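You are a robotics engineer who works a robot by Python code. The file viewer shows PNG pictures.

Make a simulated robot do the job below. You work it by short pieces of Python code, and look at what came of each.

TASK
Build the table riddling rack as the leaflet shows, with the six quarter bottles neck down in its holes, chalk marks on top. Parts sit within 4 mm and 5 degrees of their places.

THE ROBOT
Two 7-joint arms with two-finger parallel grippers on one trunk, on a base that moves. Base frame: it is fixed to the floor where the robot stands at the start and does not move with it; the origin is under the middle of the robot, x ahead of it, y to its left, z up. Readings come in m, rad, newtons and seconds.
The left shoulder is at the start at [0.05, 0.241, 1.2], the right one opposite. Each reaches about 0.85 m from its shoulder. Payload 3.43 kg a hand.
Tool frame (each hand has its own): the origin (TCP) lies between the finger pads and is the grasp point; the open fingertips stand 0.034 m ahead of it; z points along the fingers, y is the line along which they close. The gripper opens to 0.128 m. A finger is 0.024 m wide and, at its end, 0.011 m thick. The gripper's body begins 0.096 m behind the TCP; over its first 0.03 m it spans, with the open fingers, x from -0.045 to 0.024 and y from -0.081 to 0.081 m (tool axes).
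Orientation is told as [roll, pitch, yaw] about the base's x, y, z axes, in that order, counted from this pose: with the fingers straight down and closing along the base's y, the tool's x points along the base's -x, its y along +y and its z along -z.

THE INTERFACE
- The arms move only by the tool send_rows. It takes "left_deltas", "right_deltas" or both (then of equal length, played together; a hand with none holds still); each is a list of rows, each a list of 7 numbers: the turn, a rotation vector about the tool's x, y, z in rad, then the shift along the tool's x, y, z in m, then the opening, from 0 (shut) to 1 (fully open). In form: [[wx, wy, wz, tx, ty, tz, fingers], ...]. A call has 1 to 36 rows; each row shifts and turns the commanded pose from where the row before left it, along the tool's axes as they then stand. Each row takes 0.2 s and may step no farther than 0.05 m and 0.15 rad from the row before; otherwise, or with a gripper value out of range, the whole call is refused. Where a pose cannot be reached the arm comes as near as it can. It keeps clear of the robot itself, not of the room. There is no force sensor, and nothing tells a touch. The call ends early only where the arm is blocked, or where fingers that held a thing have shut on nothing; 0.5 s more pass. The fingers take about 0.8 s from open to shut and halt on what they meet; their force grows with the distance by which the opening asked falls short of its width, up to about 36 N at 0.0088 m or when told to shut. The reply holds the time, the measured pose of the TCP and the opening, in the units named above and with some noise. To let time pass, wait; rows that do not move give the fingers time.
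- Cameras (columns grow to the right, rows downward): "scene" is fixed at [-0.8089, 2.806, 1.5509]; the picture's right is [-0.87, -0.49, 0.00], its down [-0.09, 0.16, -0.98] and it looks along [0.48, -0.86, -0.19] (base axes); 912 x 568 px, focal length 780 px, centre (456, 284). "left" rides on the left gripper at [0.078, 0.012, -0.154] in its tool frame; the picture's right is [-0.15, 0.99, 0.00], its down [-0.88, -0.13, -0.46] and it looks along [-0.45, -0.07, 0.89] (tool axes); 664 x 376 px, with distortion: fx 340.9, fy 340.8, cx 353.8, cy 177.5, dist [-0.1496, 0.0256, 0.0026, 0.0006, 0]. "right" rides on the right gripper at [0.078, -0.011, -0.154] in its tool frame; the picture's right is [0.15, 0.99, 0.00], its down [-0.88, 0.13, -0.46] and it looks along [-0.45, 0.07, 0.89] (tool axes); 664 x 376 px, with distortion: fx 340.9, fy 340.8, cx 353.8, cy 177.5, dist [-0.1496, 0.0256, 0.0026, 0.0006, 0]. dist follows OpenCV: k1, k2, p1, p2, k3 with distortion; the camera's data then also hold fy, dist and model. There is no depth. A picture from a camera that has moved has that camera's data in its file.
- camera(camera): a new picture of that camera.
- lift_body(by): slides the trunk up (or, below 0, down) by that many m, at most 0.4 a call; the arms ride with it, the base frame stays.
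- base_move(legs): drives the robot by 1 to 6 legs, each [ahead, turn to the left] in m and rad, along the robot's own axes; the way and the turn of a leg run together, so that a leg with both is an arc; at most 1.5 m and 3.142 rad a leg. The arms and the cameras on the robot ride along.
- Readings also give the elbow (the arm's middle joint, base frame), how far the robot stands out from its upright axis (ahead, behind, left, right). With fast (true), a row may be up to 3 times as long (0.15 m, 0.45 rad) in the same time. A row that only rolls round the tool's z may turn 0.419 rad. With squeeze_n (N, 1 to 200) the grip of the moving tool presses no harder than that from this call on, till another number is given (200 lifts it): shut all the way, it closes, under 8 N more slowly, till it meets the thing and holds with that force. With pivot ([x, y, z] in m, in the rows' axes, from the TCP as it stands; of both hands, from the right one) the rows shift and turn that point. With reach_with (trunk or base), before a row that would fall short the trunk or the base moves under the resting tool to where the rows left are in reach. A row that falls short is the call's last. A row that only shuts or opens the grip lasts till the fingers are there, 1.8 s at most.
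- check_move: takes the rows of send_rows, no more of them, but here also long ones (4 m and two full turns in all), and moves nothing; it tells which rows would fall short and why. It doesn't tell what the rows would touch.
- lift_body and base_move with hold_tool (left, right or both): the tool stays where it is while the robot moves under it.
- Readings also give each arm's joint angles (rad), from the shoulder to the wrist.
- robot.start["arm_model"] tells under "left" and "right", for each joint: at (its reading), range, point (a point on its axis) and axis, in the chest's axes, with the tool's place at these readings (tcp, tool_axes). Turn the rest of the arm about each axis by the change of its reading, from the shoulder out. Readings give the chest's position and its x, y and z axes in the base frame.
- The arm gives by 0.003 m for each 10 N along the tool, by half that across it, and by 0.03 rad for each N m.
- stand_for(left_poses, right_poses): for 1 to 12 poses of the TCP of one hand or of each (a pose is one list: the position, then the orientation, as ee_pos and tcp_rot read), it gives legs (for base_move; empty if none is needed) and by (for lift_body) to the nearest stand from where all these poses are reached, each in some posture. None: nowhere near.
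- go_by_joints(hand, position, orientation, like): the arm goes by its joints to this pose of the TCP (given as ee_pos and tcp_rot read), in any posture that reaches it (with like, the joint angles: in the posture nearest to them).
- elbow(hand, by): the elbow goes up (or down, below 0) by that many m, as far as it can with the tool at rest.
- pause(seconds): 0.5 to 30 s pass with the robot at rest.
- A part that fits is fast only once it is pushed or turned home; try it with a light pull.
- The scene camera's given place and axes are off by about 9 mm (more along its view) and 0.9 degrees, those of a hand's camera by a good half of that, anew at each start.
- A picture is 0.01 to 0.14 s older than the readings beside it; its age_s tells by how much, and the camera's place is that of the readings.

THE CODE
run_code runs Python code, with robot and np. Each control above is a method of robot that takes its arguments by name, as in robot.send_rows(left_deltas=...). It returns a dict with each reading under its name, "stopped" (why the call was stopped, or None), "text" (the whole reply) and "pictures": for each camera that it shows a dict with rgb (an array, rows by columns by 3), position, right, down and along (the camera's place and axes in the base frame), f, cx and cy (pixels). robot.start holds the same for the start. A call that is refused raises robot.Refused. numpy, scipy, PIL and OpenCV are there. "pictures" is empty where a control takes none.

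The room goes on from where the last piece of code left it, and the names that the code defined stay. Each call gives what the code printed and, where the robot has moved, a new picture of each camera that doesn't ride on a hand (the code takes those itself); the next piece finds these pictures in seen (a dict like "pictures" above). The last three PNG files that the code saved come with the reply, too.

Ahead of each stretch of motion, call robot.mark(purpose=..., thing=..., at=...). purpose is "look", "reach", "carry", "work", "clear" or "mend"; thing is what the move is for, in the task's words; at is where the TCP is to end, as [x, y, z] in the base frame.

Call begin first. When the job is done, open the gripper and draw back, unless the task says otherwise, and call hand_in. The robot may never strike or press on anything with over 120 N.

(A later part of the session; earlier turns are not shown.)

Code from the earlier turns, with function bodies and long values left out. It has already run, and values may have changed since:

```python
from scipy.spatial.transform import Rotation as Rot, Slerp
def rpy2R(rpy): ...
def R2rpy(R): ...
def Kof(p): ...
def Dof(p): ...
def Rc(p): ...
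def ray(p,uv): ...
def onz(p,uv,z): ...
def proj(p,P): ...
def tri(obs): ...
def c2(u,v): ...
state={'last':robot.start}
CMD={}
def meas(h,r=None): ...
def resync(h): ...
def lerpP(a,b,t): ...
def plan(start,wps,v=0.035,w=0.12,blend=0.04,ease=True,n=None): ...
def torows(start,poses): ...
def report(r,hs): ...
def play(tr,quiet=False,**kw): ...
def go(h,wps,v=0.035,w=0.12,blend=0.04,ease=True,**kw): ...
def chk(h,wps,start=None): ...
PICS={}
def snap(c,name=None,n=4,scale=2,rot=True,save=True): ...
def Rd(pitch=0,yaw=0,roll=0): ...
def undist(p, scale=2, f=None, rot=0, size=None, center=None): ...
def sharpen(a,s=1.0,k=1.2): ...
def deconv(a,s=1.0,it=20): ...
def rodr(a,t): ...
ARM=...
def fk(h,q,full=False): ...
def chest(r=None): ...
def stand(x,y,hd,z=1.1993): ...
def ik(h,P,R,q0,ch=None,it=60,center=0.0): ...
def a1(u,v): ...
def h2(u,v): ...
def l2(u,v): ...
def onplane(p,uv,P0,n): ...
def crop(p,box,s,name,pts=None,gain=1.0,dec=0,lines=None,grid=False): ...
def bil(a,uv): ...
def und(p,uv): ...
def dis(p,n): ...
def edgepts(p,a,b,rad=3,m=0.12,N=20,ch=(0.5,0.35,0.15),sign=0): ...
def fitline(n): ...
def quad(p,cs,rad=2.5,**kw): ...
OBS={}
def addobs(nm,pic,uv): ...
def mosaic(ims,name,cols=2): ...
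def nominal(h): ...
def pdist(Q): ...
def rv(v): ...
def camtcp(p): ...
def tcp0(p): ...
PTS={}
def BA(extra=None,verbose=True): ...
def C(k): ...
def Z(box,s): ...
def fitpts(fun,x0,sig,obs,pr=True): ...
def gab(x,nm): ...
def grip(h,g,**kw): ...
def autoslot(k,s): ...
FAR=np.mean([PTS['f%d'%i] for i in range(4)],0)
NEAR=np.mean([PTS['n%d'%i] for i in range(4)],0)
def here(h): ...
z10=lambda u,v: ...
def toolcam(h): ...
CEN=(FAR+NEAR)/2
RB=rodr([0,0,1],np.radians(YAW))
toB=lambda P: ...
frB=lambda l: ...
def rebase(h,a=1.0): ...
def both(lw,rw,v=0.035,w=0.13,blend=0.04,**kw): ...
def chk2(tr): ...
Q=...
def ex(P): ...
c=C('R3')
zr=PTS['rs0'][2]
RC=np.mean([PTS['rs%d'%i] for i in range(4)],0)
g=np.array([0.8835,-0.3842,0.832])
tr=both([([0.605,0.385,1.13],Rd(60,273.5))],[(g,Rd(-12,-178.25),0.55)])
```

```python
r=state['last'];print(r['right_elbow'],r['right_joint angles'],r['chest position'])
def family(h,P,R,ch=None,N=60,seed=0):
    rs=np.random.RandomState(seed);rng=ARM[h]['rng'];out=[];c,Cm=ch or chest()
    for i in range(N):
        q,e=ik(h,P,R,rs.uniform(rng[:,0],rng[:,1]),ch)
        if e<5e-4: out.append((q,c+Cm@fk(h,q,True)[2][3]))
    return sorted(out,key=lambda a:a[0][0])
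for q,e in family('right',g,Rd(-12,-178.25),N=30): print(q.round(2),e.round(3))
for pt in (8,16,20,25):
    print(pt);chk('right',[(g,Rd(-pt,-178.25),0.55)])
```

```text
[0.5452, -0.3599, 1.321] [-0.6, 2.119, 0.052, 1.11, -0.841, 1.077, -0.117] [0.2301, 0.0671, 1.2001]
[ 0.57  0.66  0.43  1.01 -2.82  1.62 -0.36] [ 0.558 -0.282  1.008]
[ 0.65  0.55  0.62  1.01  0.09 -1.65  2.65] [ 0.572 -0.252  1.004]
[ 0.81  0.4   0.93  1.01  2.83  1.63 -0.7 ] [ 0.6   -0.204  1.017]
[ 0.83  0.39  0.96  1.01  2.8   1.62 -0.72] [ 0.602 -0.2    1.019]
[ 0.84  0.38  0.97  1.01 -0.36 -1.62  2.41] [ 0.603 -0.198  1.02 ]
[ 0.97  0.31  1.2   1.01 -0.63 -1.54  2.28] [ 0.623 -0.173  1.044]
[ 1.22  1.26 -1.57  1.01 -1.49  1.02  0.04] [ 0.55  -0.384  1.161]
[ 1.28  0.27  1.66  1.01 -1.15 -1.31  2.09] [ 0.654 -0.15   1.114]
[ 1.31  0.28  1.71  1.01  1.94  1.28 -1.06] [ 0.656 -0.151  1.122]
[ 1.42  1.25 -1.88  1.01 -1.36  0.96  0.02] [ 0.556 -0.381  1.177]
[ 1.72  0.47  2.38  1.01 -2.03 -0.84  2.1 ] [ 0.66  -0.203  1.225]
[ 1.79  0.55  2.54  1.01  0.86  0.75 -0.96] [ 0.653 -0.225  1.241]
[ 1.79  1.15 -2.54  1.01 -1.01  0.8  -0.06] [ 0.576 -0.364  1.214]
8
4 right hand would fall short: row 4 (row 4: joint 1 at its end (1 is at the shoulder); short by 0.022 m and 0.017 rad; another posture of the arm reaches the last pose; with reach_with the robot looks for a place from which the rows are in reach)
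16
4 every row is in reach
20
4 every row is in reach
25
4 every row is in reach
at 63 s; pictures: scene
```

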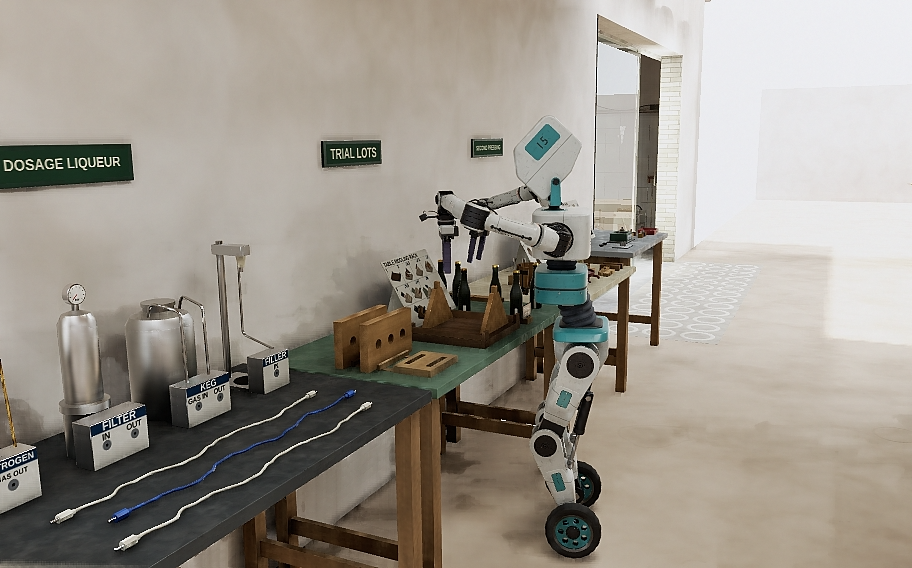

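```python
g=np.array([0.8805,-0.3843,0.8315]);Rg=Rd(-20,-178.25)
chk('right',[(g,Rg,0.55),([0.88,-0.384,1.08],),([0.7,-0.3,1.13],),([0.61,0.2,1.1],)])
chk('right',[(g,Rg,0.55),([0.88,-0.384,1.08],),([0.72,-0.4,1.13],),([0.61,0.2,1.1],)])
q=np.array(r['right_joint angles'])
def follow(h,q,poses,ch=None):
    out=[]
    for P in poses:
        q,e=ik(h,P[0],P[1],q,ch,center=0.3);out.append(np.r_[q,e])
    return np.array(out)
for A_ in ([0.80,-0.38,1.14],[0.72,-0.35,1.14]):
  qs=follow('right',q,plan(CMD['right'],[(g,Rg),([0.88,-0.384,1.08],),(A_,)]));qa=qs[-1,:7];print(qa.round(2))
  for B_ in ([0.68,-0.2,1.14],[0.62,0.05,1.12]):
    qb,e=ik('right',B_,Rd(-20,-176.5),[1.7,0.6,-1.4,2,-1.5,1.7,1.2]);print(' ->',qb.round(2),e)
    c,Cm=chest()
    for t in (0.25,0.5,0.75):
        p_,R_=fk('right',qa+(qb-qa)*t);print('   ',c+Cm@p_,np.degrees(R2rpy(Cm@R_)).round(0))
```

```text
22 right hand would fall short: row 20, 21, 22 (row 20: joint 2 at its end (1 is at the shoulder); short by 0.02 m and 0.0 rad; another posture of the arm reaches the last pose; with reach_with the robot looks for a place from which the rows are in reach)
24 right hand would fall short: row 22, 23, 24 (row 22: joint 2 at its end (1 is at the shoulder); short by 0.024 m and 0.0 rad; another posture of the arm reaches the last pose; with reach_with the robot looks for a place from which the rows are in reach)
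[ 0.28  2.12 -0.35  1.55 -1.08  1.21  0.11]
 -> [ 1.87  1.57 -1.21  2.25 -1.44  1.87  0.94] 5.396362032662516e-05
    [ 0.7486 -0.3466  1.1093] [ -9.  15. 175.]
    [ 0.7174 -0.2891  1.0966] [-12.  11. 176.]
    [ 0.6964 -0.2345  1.1083] [ -9.  13. 180.]
 -> [ 1.9   0.67 -1.35  2.25 -1.44  1.83  1.85] 7.277720152728669e-07
    [ 0.7632 -0.2723  1.0495] [-20.   6. 168.]
    [ 0.7285 -0.1133  1.0422] [-25.  -4. 173.]
    [0.6701 0.0039 1.0806] [-16.  -1. 180.]
[ 0.71  2.19 -0.59  1.9  -1.17  1.28  0.27]
 -> [ 1.87  1.57 -1.21  2.25 -1.44  1.87  0.94] 5.396362032662516e-05
    [ 0.6994 -0.3144  1.1119] [ -7.  16. 178.]
    [ 0.6892 -0.2692  1.1027] [-10.  14. 178.]
    [ 0.6838 -0.2282  1.1128] [  -7.   15. -179.]
 -> [ 1.9   0.67 -1.35  2.25 -1.44  1.83  1.85] 7.277720152728669e-07
    [ 0.7187 -0.2356  1.0742] [-17.  10. 174.]
    [ 0.7007 -0.1042  1.0681] [-20.   3. 177.]
    [ 0.6606 -0.0042  1.0917] [ -13.    5. -179.]
at 63 s; pictures: scene
```

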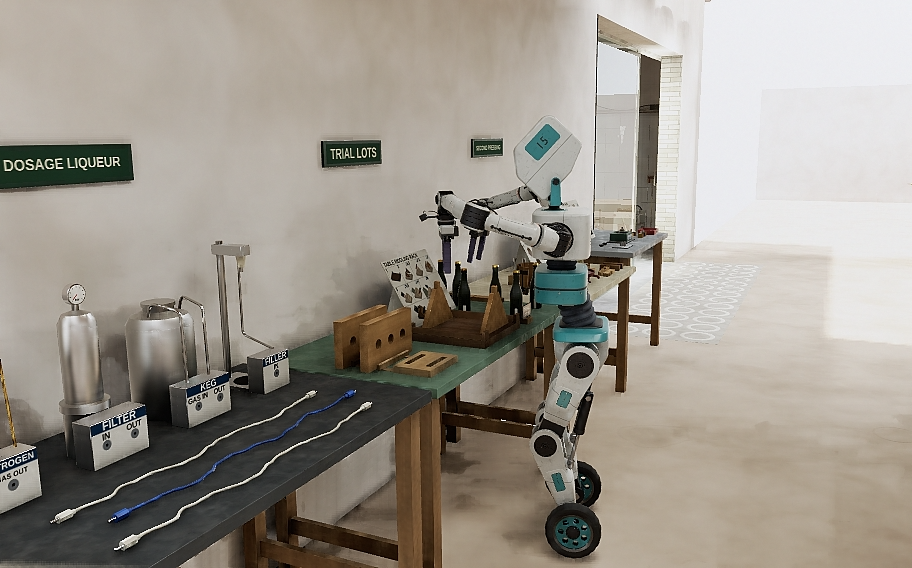

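```python
tr=both([([0.605,0.385,1.13],Rd(60,273.5))],[([0.881,-0.3843,0.90],Rg,0.55),(g,)])
if chk2(tr):
    robot.mark(purpose='reach',thing='ridge bar of the rack',at=list(g))
    r=play(tr);print(r['right_elbow'],r['chest position'])
p=snap('left','L22',n=8);p=snap('right','R4')
```

```text
13 every row is in reach
left pos [0.6038 0.3864 1.1313] rpy [  0.3 -60.2 -86.7] grip 0.058 err mm [-1.2  1.4  1.3] deg [-0.15 -0.15  0.06] q [ 1.62  0.99 -1.49  1.44 -0.53  1.47  1.77]
right pos [ 0.8813 -0.3842  0.8356] rpy [   0.    19.9 -178.1] grip 0.0716 err mm [0.8 0.1 4.1] deg [-0.    0.06  0.12] q [-1.09  2.01  0.2   1.19 -0.85  0.51 -0.08]
[0.5711, -0.3692, 1.2447] [0.229, 0.0667, 1.1987]
at 66 s; pictures: scene, L22.png, R4.png
```

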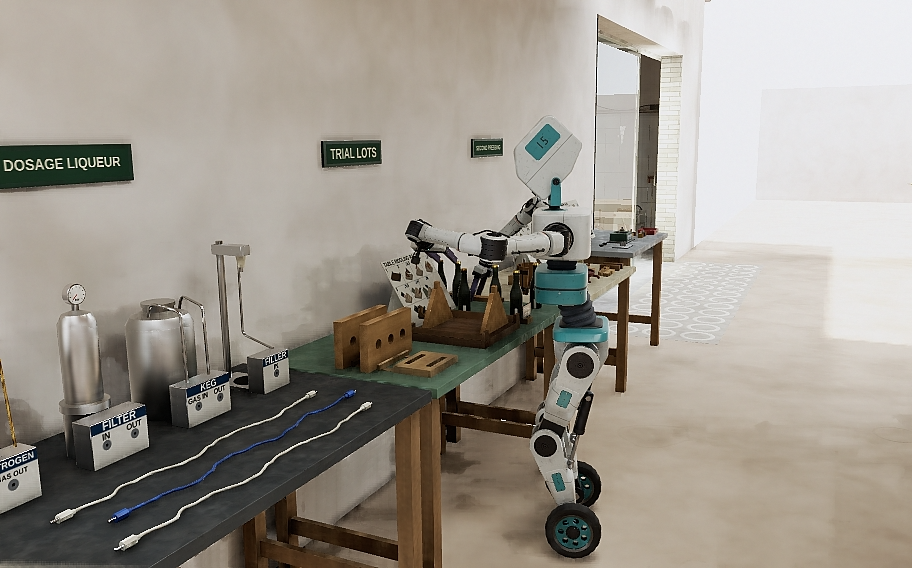

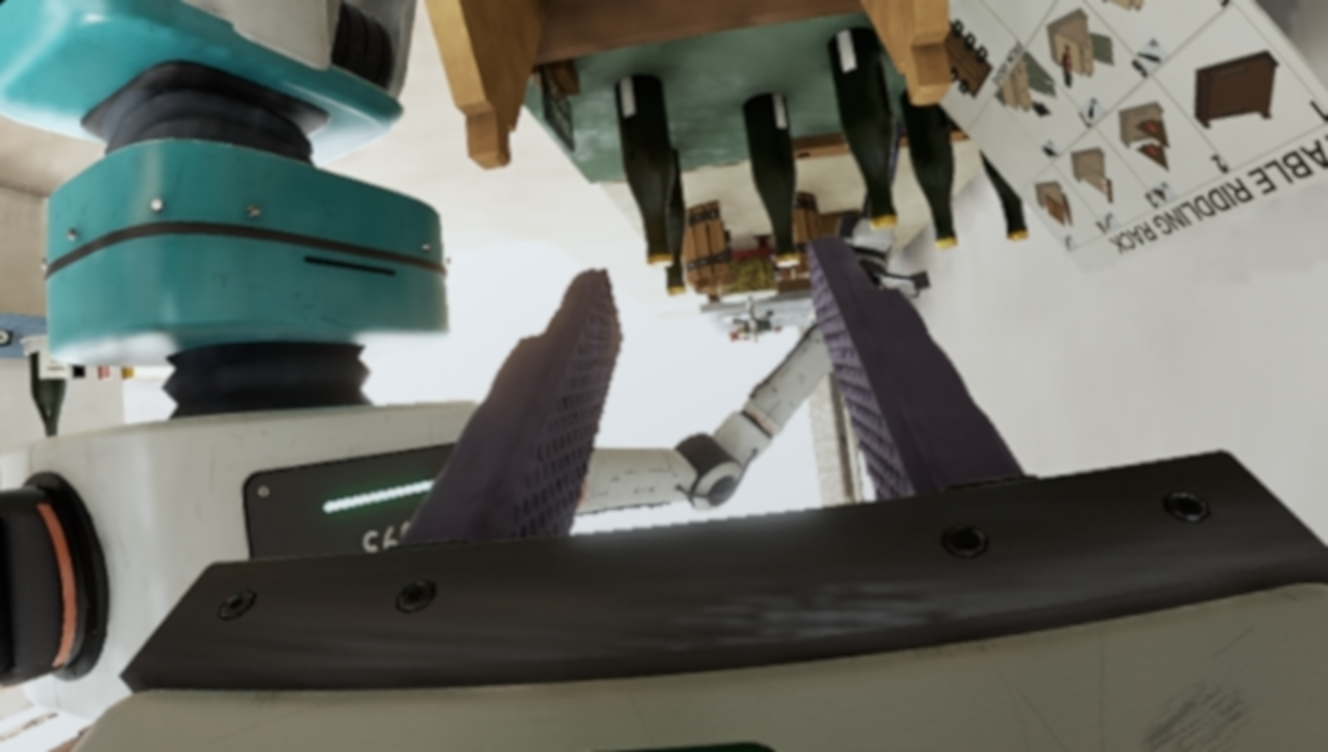

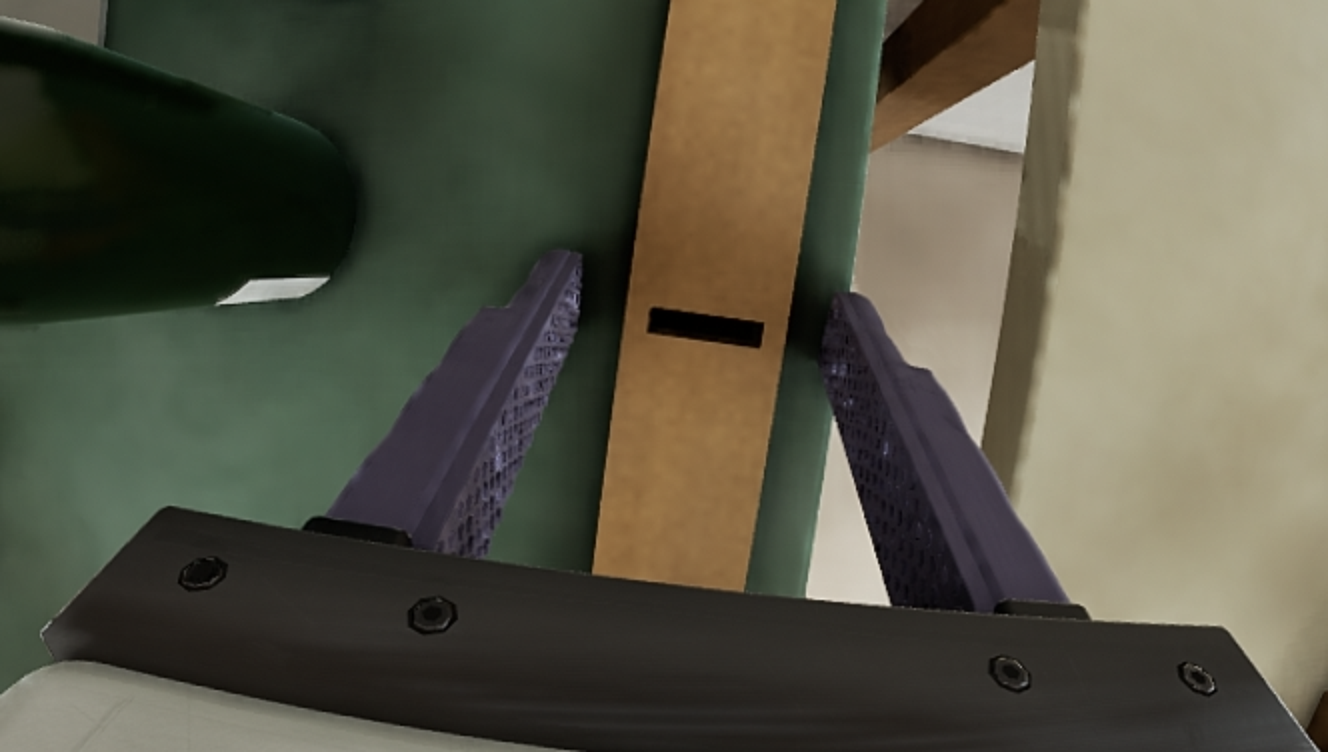

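```python
print(tri([(C('R2'),h2(271,219)),(C('L1'),h2(54,247)),(C('R0'),h2(606,384))]),onplane(C('R2'),h2(694,305),[0.7436,-0.367,0],[0,1,0]))
r=grip('right',0)
p=snap('right','R5')
for k in ('R4','R5'):
    c=C(k);cs=proj(c,[PTS['rs%d'%i] for i in range(4)]);q=quad(c,cs,rad=2.5);print(k,(q-cs).round(1).tolist())
    if k=='R4':
        for i in range(4): addobs('rs%d'%i,k,q[i])
qR5=q
```

```text
(array([ 0.4469, -0.4531,  0.7983]), [array([0.2, 1.5]), array([-0.2, -0.6]), array([1.2, 0.1])]) [ 0.7421 -0.367   0.8009]
right pos [ 0.8834 -0.3813  0.8352] rpy [   0.1   20.3 -178.1] grip 0.0438 err mm [2.9 3.  3.7] deg [-0.04 -0.34  0.1 ] q [-1.09  2.01  0.2   1.2  -0.86  0.5  -0.07]
R4 [[0.9, 0.2], [1.1, 0.2], [0.9, 0.4], [1.7, 0.1]]
R5 [[-3.1, -4.0], [-3.4, -4.1], [-4.1, -4.1], [-3.3, -4.3]]
at 68 s; pictures: scene, R5.png
```

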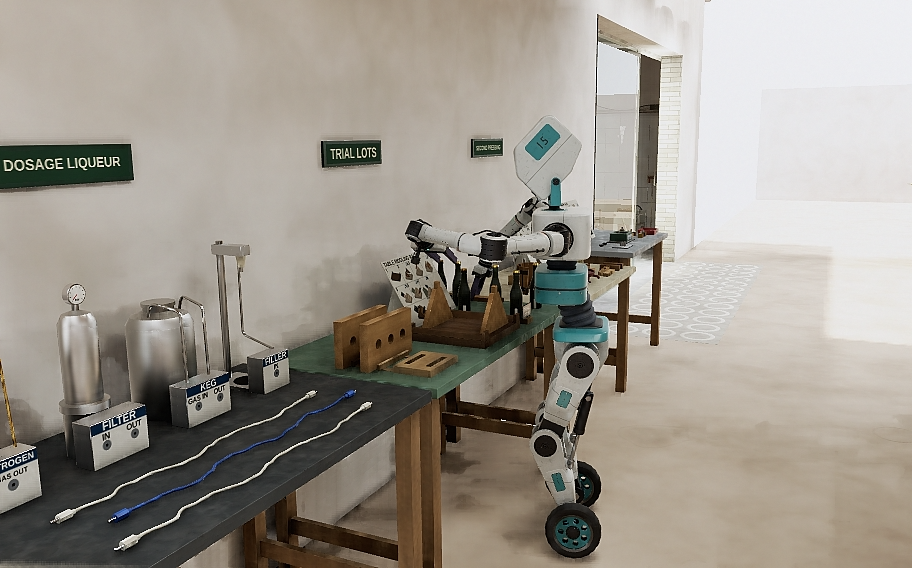

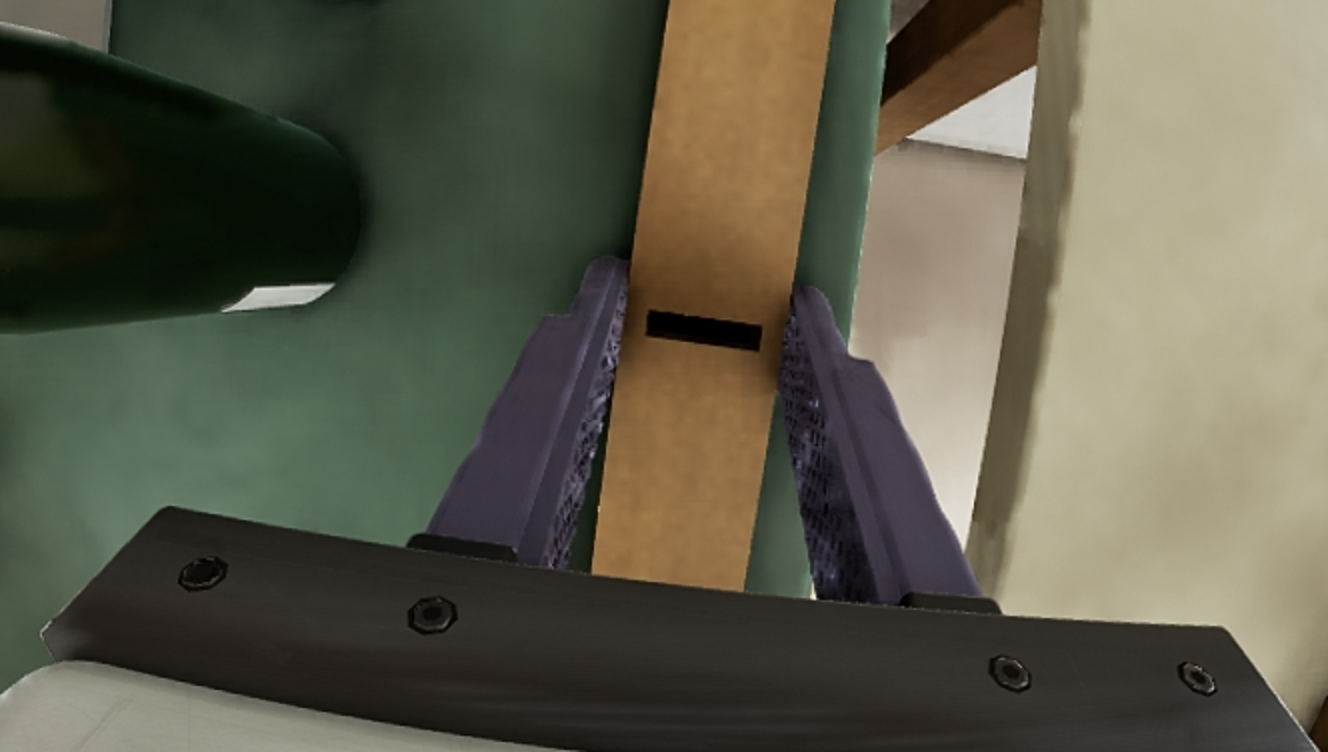

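```python
TZ=0.80
c=C('R5');sc=np.mean([onz(c,u,0.820) for u in qR5],0);print(sc)
yw=R2rpy(c['R'])[2]+np.pi;RID=(c['R'].T@(sc-c['tcp']),c['R'].T@rodr([0,0,1],yw));print(RID)
robot.mark(purpose='carry',thing='ridge bar of the rack',at=[0.608,0.206,1.04])
wp=[([0.882,-0.384,1.07],),([0.72,-0.35,1.17],Rd(-24,-177))]
chk('right',wp)
r=go('right',wp,blend=0.05)
p=snap('right','R6');print(quad(p,qR5)-qR5)
```

```text
[ 0.8904 -0.3818  0.82  ]
(array([0.0009, 0.    , 0.0166]), array([[ 0.9376, -0.    ,  0.3477],
       [-0.0006, -1.    ,  0.0015],
       [ 0.3477, -0.0016, -0.9376]]))
9 every row is in reach
right pos [ 0.7201 -0.3508  1.1697] rpy [   0.    23.8 -177.1] grip 0.0438 err mm [ 0.1 -0.8 -0.3] deg [-0.01  0.16 -0.1 ] q [ 0.61  2.36 -0.59  1.9  -0.98  1.12  0.15]
[[-0.5746 -0.1395]
 [ 0.0285  0.0412]
 [ 1.5344  0.3327]
 [ 0.256  -0.0319]]
at 71 s; pictures: scene, R6.png
```

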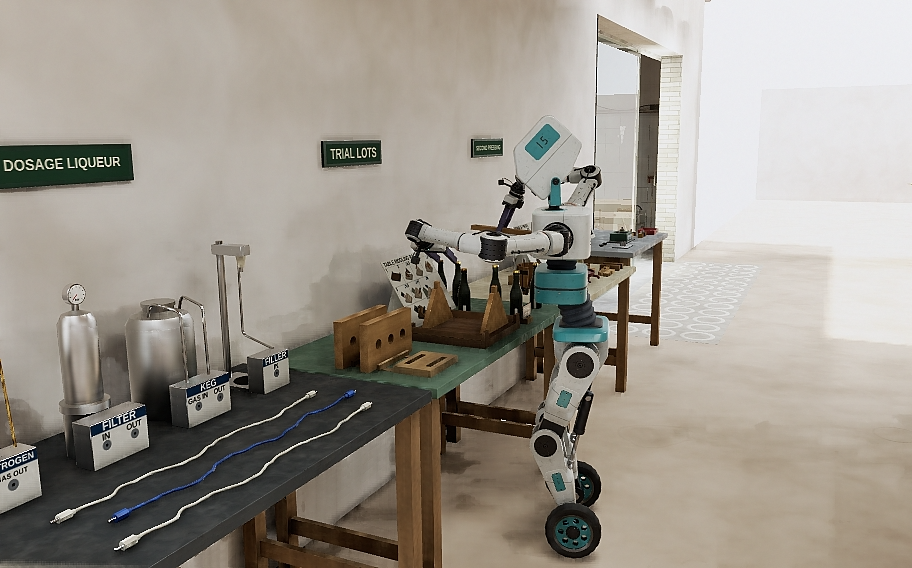

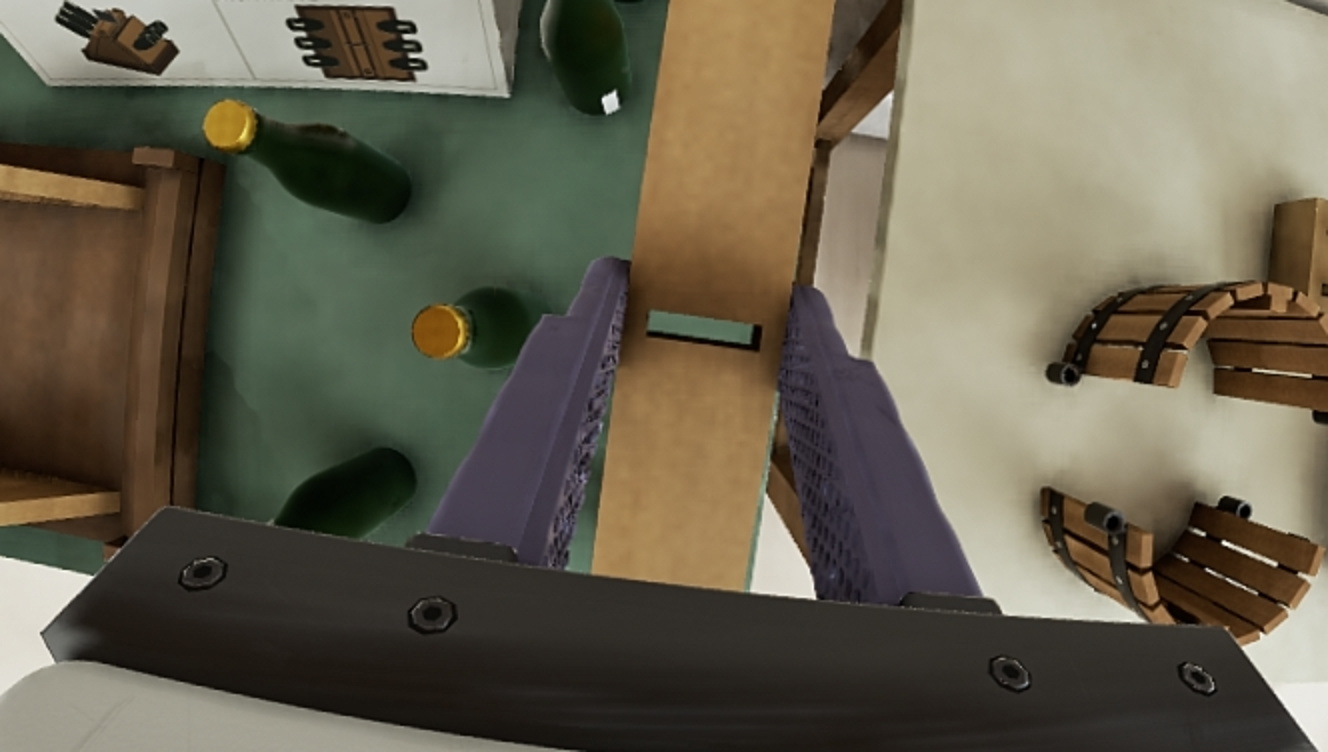

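```python
def gbj(h,P,R,like):
    r=robot.go_by_joints(hand=h,position=[float(x) for x in P],orientation=[float(x) for x in R2rpy(R)],like=[float(x) for x in like]);state['last']=r
    CMD[h][0],CMD[h][1]=np.array(P,float),R;report(r,[h]);return r
qa=np.array(state['last']['right_joint angles']);B_=[0.67,-0.06,1.16];RB_=Rd(-22,-176.5)
qb,e=ik('right',B_,RB_,[1.9,1.0,-1.3,2.1,-1.4,1.8,1.4]);print(qb,e)
c,Cm=chest();zmin=9
for t in np.linspace(0,1,9):
    p_,R_=fk('right',qa+(qb-qa)*t);p_=c+Cm@p_;R_=Cm@R_
    ends=[p_+R_@(RID[0]+RID[1]@[s*0.145,0,-0.02]) for s in(-1,1)];print(p_,ends);zmin=min(zmin,ends[0][2],ends[1][2])
if zmin>1.04:
    r=gbj('right',B_,RB_,qb);print(r['text'])
    p=snap('right','R7')
```

```text
[ 1.9706  1.0742 -1.3043  2.2562 -1.4103  1.8798  1.4471] 1.1056457220396483e-05
[ 0.7207 -0.3508  1.1704] [array([ 0.5849, -0.3577,  1.1269]), array([ 0.874 , -0.3429,  1.1443])]
[ 0.709  -0.323   1.1327] [array([ 0.5703, -0.3161,  1.0994]), array([ 0.8603, -0.3181,  1.0964])]
[ 0.7027 -0.2817  1.1061] [array([ 0.562 , -0.2699,  1.0848]), array([ 0.8508, -0.2734,  1.0589])]
[ 0.6983 -0.234   1.0922] [array([ 0.5563, -0.224 ,  1.0814]), array([ 0.8426, -0.2191,  1.0357])]
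[ 0.6937 -0.1861  1.0902] [array([ 0.551 , -0.1816,  1.086 ]), array([ 0.8345, -0.165 ,  1.0273])]
[ 0.6879 -0.1428  1.0976] [array([ 0.5451, -0.1443,  1.0947]), array([ 0.8272, -0.1186,  1.0326])]
[ 0.6814 -0.107   1.1125] [array([ 0.539 , -0.1129,  1.1046]), array([ 0.8225, -0.084 ,  1.0506])]
[ 0.6754 -0.0795  1.1333] [array([ 0.5342, -0.0877,  1.1134]), array([ 0.8214, -0.0619,  1.0822])]
[ 0.67 -0.06  1.16] [array([ 0.533 , -0.0685,  1.1208]), array([ 0.8223, -0.0506,  1.1291])]
at 71 s; pictures: none, as the robot has not moved
```

```python
best=[]
for B_ in ([0.67,-0.2,1.18],[0.68,-0.16,1.19],[0.67,-0.12,1.19],[0.68,-0.24,1.18]):
  for pt in (24,30):
   for q1 in (1.8,2.1):
    RB_=Rd(-pt,-176.5);qb,e=ik('right',B_,RB_,[q1,1.3,-1.3,2.1,-1.4,1.8,1.2]);zmin=9;zt=9
    for t in np.linspace(0,1,15):
        p_,R_=fk('right',qa+(qb-qa)*t);p_=c+Cm@p_;R_=Cm@R_;zt=min(zt,p_[2])
        zmin=min([zmin]+[(p_+R_@(RID[0]+RID[1]@[s*0.145,0,-0.02]))[2] for s in(-1,1)])
    print(B_,pt,qb.round(2),round(e,4),round(zt,3),round(zmin,3))
```

```text
[0.67, -0.2, 1.18] 24 [ 1.99  1.54 -1.18  2.26 -1.39  1.95  0.98] 0.0 1.122 1.076
[0.67, -0.2, 1.18] 24 [ 2.12  1.54 -1.31  2.26 -1.39  1.95  0.98] 0.0 1.118 1.071
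[0.67, -0.2, 1.18] 30 [ 1.99  1.6  -1.16  2.34 -1.44  1.89  0.98] 0.0 1.124 1.084
[0.67, -0.2, 1.18] 30 [ 2.13  1.6  -1.3   2.34 -1.44  1.89  0.98] 0.0 1.12 1.08
[0.68, -0.16, 1.19] 24 [ 1.99  1.38 -1.19  2.22 -1.39  1.96  1.11] 0.0 1.117 1.067
[0.68, -0.16, 1.19] 24 [ 2.12  1.39 -1.32  2.22 -1.38  1.94  1.1 ] 0.0 1.114 1.064
[0.68, -0.16, 1.19] 30 [ 1.99  1.43 -1.17  2.31 -1.45  1.91  1.12] 0.0 1.118 1.074
[0.68, -0.16, 1.19] 30 [ 2.12  1.43 -1.31  2.31 -1.45  1.89  1.11] 0.0 1.115 1.071
[0.67, -0.12, 1.19] 24 [ 2.01  1.25 -1.21  2.25 -1.37  1.96  1.27] 0.0 1.112 1.058
[0.67, -0.12, 1.19] 24 [ 2.12  1.26 -1.33  2.25 -1.35  1.93  1.26] 0.0001 1.109 1.057
[0.67, -0.12, 1.19] 30 [ 2.01  1.29 -1.19  2.34 -1.43  1.93  1.29] 0.0 1.112 1.063
[0.67, -0.12, 1.19] 30 [ 2.13  1.3  -1.32  2.34 -1.42  1.89  1.28] 0.0001 1.109 1.062
[0.68, -0.24, 1.18] 24 [ 1.97  1.64 -1.17  2.19 -1.43  1.95  0.81] 0.0 1.127 1.085
[0.68, -0.24, 1.18] 24 [ 2.12  1.63 -1.31  2.19 -1.44  1.96  0.81] 0.0 1.122 1.08
[0.68, -0.24, 1.18] 30 [ 1.98  1.71 -1.16  2.27 -1.48  1.87  0.8 ] 0.0 1.131 1.096
[0.68, -0.24, 1.18] 30 [ 2.12  1.7  -1.3   2.27 -1.48  1.89  0.8 ] 0.0 1.126 1.09
at 71 s; pictures: none, as the robot has not moved
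```

```python
B_=[0.68,-0.16,1.19];RB_=Rd(-30,-176.5);qb,e=ik('right',B_,RB_,[2.1,1.3,-1.3,2.1,-1.4,1.8,1.2])
robot.mark(purpose='carry',thing='ridge bar of the rack',at=[0.608,0.206,1.04])
r=gbj('right',B_,RB_,qb);print(r['text'])
p=snap('right','R7')
crop(PICS['L22'],(200,0,500,100),6,'a.png',dec=15,gain=1.3);
```

```text
right pos [ 0.6805 -0.1592  1.1899] rpy [  -0.2   29.6 -176.7] grip 0.0438 err mm [ 0.5  0.8 -0.1] deg [ 0.13  0.39 -0.11] q [ 2.15  1.43 -1.34  2.3  -1.44  1.89  1.11]
clock: 74.6
left_ee_pos: [0.6046, 0.3854, 1.1309]
left_tcp_rot: [0.004, -1.048, -1.512]
left_grip_width: 0.058
left_joint angles: [1.616, 0.991, -1.487, 1.445, -0.534, 1.473, 1.77]
left_elbow: [0.2958, 0.6046, 1.2093]
right_ee_pos: [0.6805, -0.1592, 1.1899]
right_tcp_rot: [-0.003, 0.517, -3.084]
right_grip_width: 0.0438
right_joint angles: [2.149, 1.431, -1.335, 2.3, -1.438, 1.894, 1.11]
right_elbow: [0.5007, -0.4167, 1.2389]
trunk travel left (down, up): [-0.371, 0.03]
robot x, y, heading: [0.234, 0.0632, 0.33]
stands out: [0.562, 0.28, 0.55, 0.609]
chest position: [0.2303, 0.0661, 1.2019]
chest axes: [[0.9456, 0.3254, 0.0], [-0.3254, 0.9456, 0.0001], [0.0001, -0.0001, 1.0]]
at 75 s; pictures: scene, R7.png, a.png
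```

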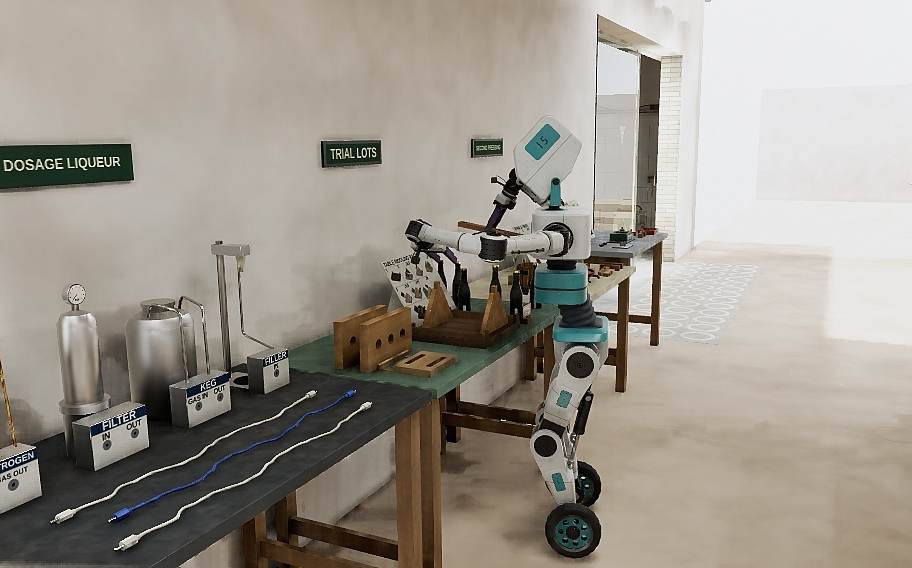

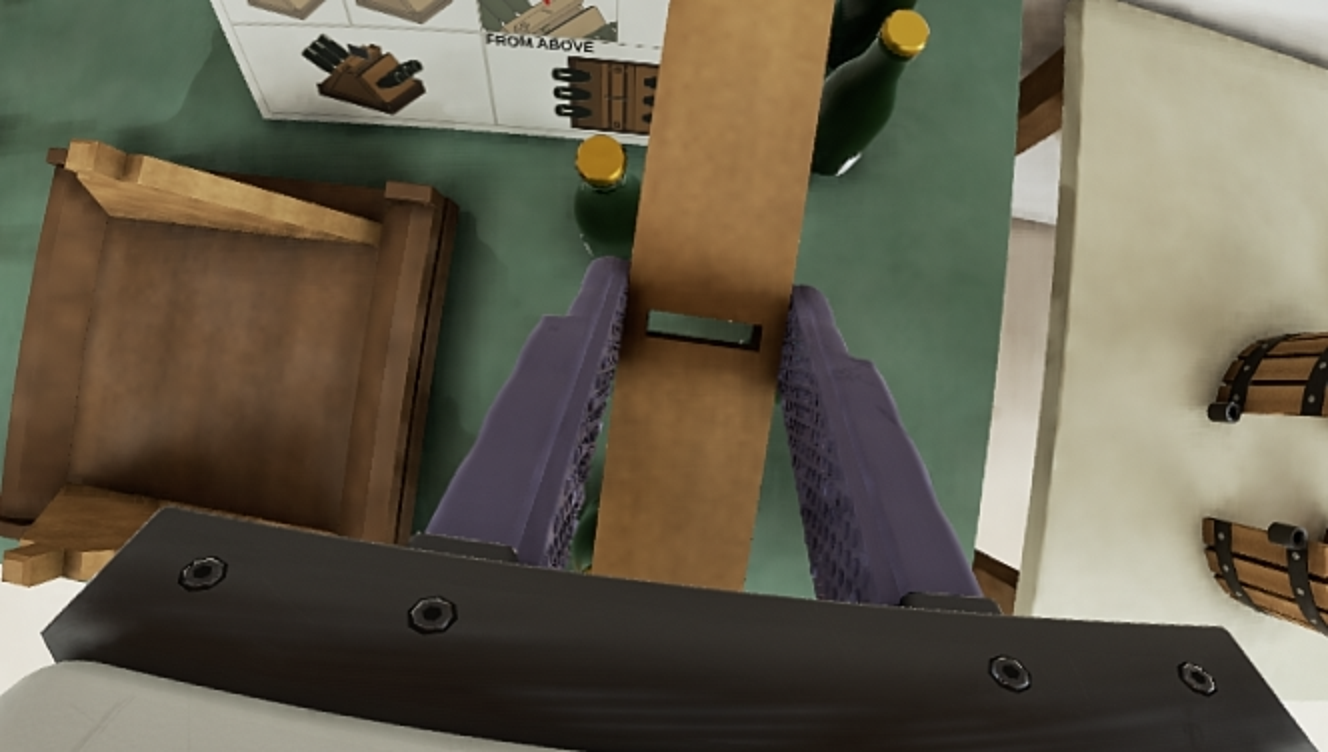

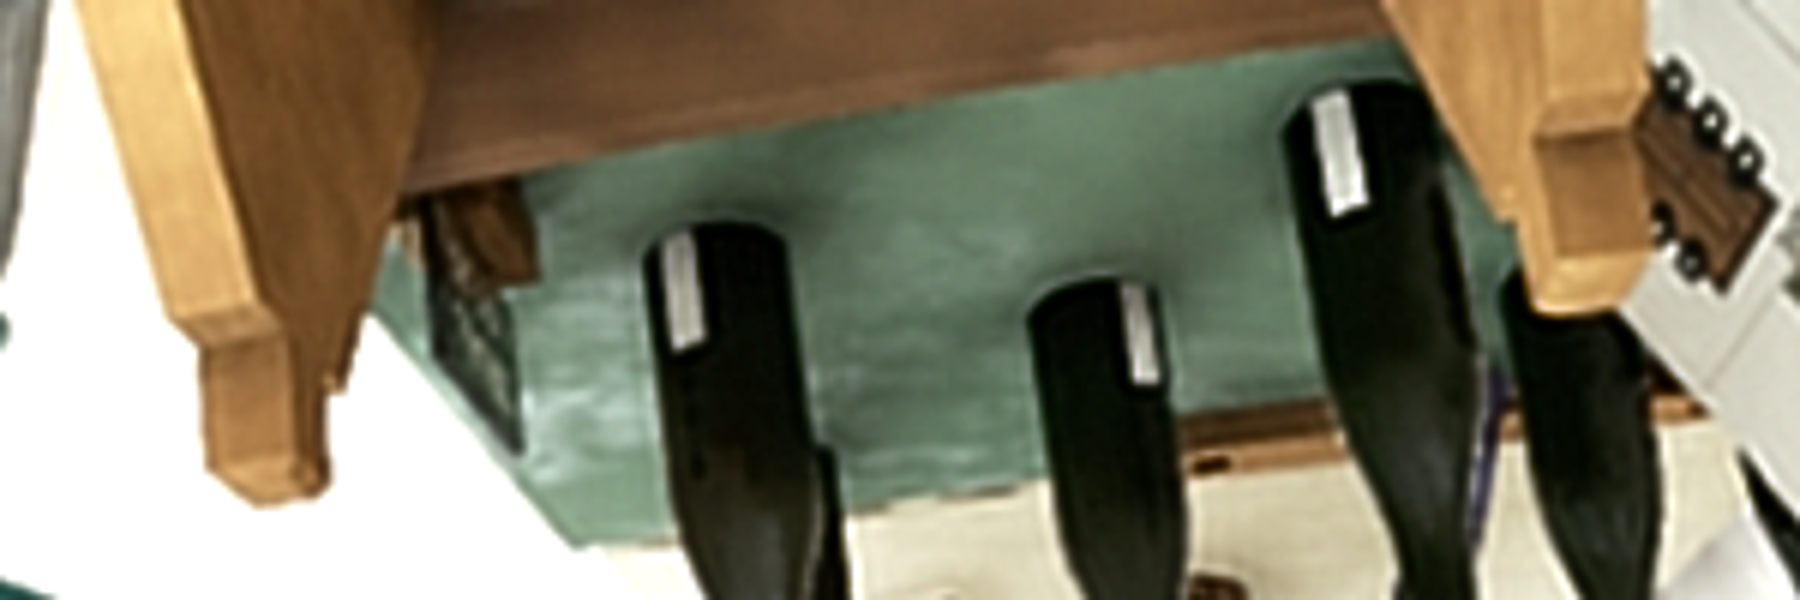

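```python
def gabwire(P,Rm,H=0.143,Ht=0.171):
    Ls=[]
    for sx in(-1,1):
        x=sx*0.009;Ls.append([[x,-.125,0],[x,-.0233,H],[x,-.01,H],[x,-.01,Ht-.007],[sx*.0063,-.0072,Ht],[sx*.0063,.0072,Ht],[x,.01,Ht-.007],[x,.01,H],[x,.0233,H],[x,.125,0],[x,-.125,0]])
    for y,z,w in((-.0072,Ht,.0063),(.0072,Ht,.0063),(.0233,H,.009),(-.0233,H,.009)): Ls.append([[-w,y,z],[w,y,z]])
    return [P+np.array(l)@Rm.T for l in Ls]
GW=gabwire(NEAR,RB)+gabwire(FAR,RB)
def around(k,P,half,s,**kw):
    c=C(k);u,v=proj(c,P)[0].round().astype(int);return crop(c,(u-half,v-half,u+half,v+half),s,None,dec=12 if c['cam']=='left' else 0,**kw)
mosaic([around(k,P+[0,0,0.16],35,8,lines=GW) for k,P in (('L22',NEAR),('L20',NEAR),('R7',NEAR),('L22',FAR),('L21',FAR),('R7',FAR))],'a.png',3)
```

```text
at 75 s; pictures: a.png
```

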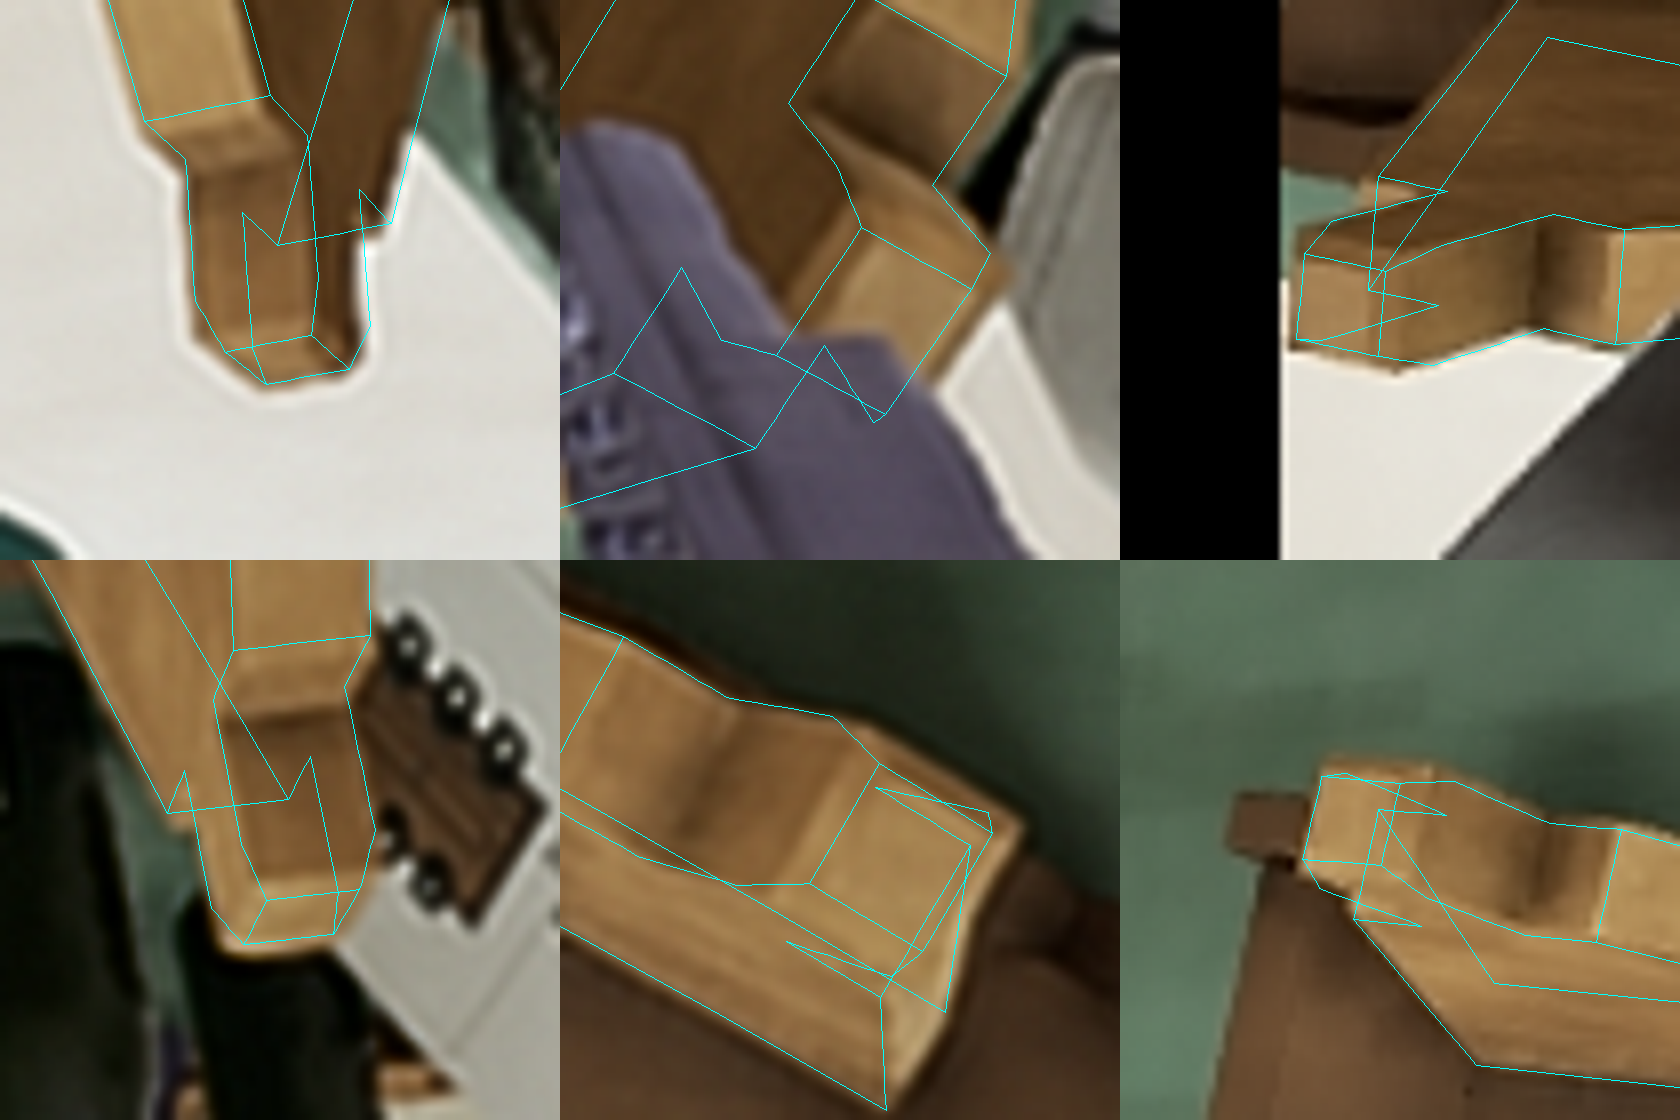

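```python
Rr_=RB@RID[1].T
def ridgeT(ztop,dx=0,dy=0): return np.array([CEN[0]+dx,CEN[1]+dy,ztop])-Rr_@RID[0]
wp=[(ridgeT(1.075,0,-0.02),Rr_),(ridgeT(1.032),)]
chk('right',wp+[(ridgeT(0.985),)])
robot.mark(purpose='carry',thing='ridge bar of the rack',at=list(ridgeT(0.995)))
r=go('right',wp,blend=0.03)
p=snap('left','L23',n=8,save=False);p=snap('right','R8')
def boxwire(P,Rm,lo,hi):
    x0,y0,z0=lo;x1,y1,z1=hi
    Ls=[[[x0,y0,z],[x1,y0,z],[x1,y1,z],[x0,y1,z],[x0,y0,z]] for z in(z0,z1)]+[[[x,y,z0],[x,y,z1]] for x in(x0,x1) for y in(y0,y1)]
    return [P+np.array(l)@Rm.T for l in Ls]
def ridgewire(t,R):
    P=t+R@RID[0];Rm=R@RID[1]
    Ls=boxwire(P,Rm,(-.1445,-.022,-.02),(.1445,.022,0))
    for s in(-1,1): Ls+=boxwire(P,Rm,(s*.122-.0095,-.0105,0),(s*.122+.0095,.0105,0))[:1]
    return [(l,(255,0,0)) for l in Ls]
c=C('R8');print('ridge in base frame',toB(c['tcp']+c['R']@RID[0]),np.degrees(Rot.from_matrix(RB.T@c['R']@RID[1]).as_rotvec()))
GW=gabwire(NEAR,RB,.145,.172)+gabwire(FAR,RB,.145,.172)
crop(C('L23'),(200,0,520,130),6,'a.png',dec=12,gain=1.3,lines=ridgewire(c['tcp'],c['R']));
```

```text
10 every row is in reach
right pos [0.6093 0.2054 1.0454] rpy [   0.1   20.6 -176.6] grip 0.0438 err mm [ 0.3 -0.5 -1.9] deg [-0.   -0.28 -0.07] q [ 1.88  0.15 -1.64  1.88 -1.61  1.61  1.99]
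ridge in base frame [ 0.001  -0.0005  0.2001] [-0.0625 -0.291  -0.0564]
at 78 s; pictures: scene, R8.png, a.png
```

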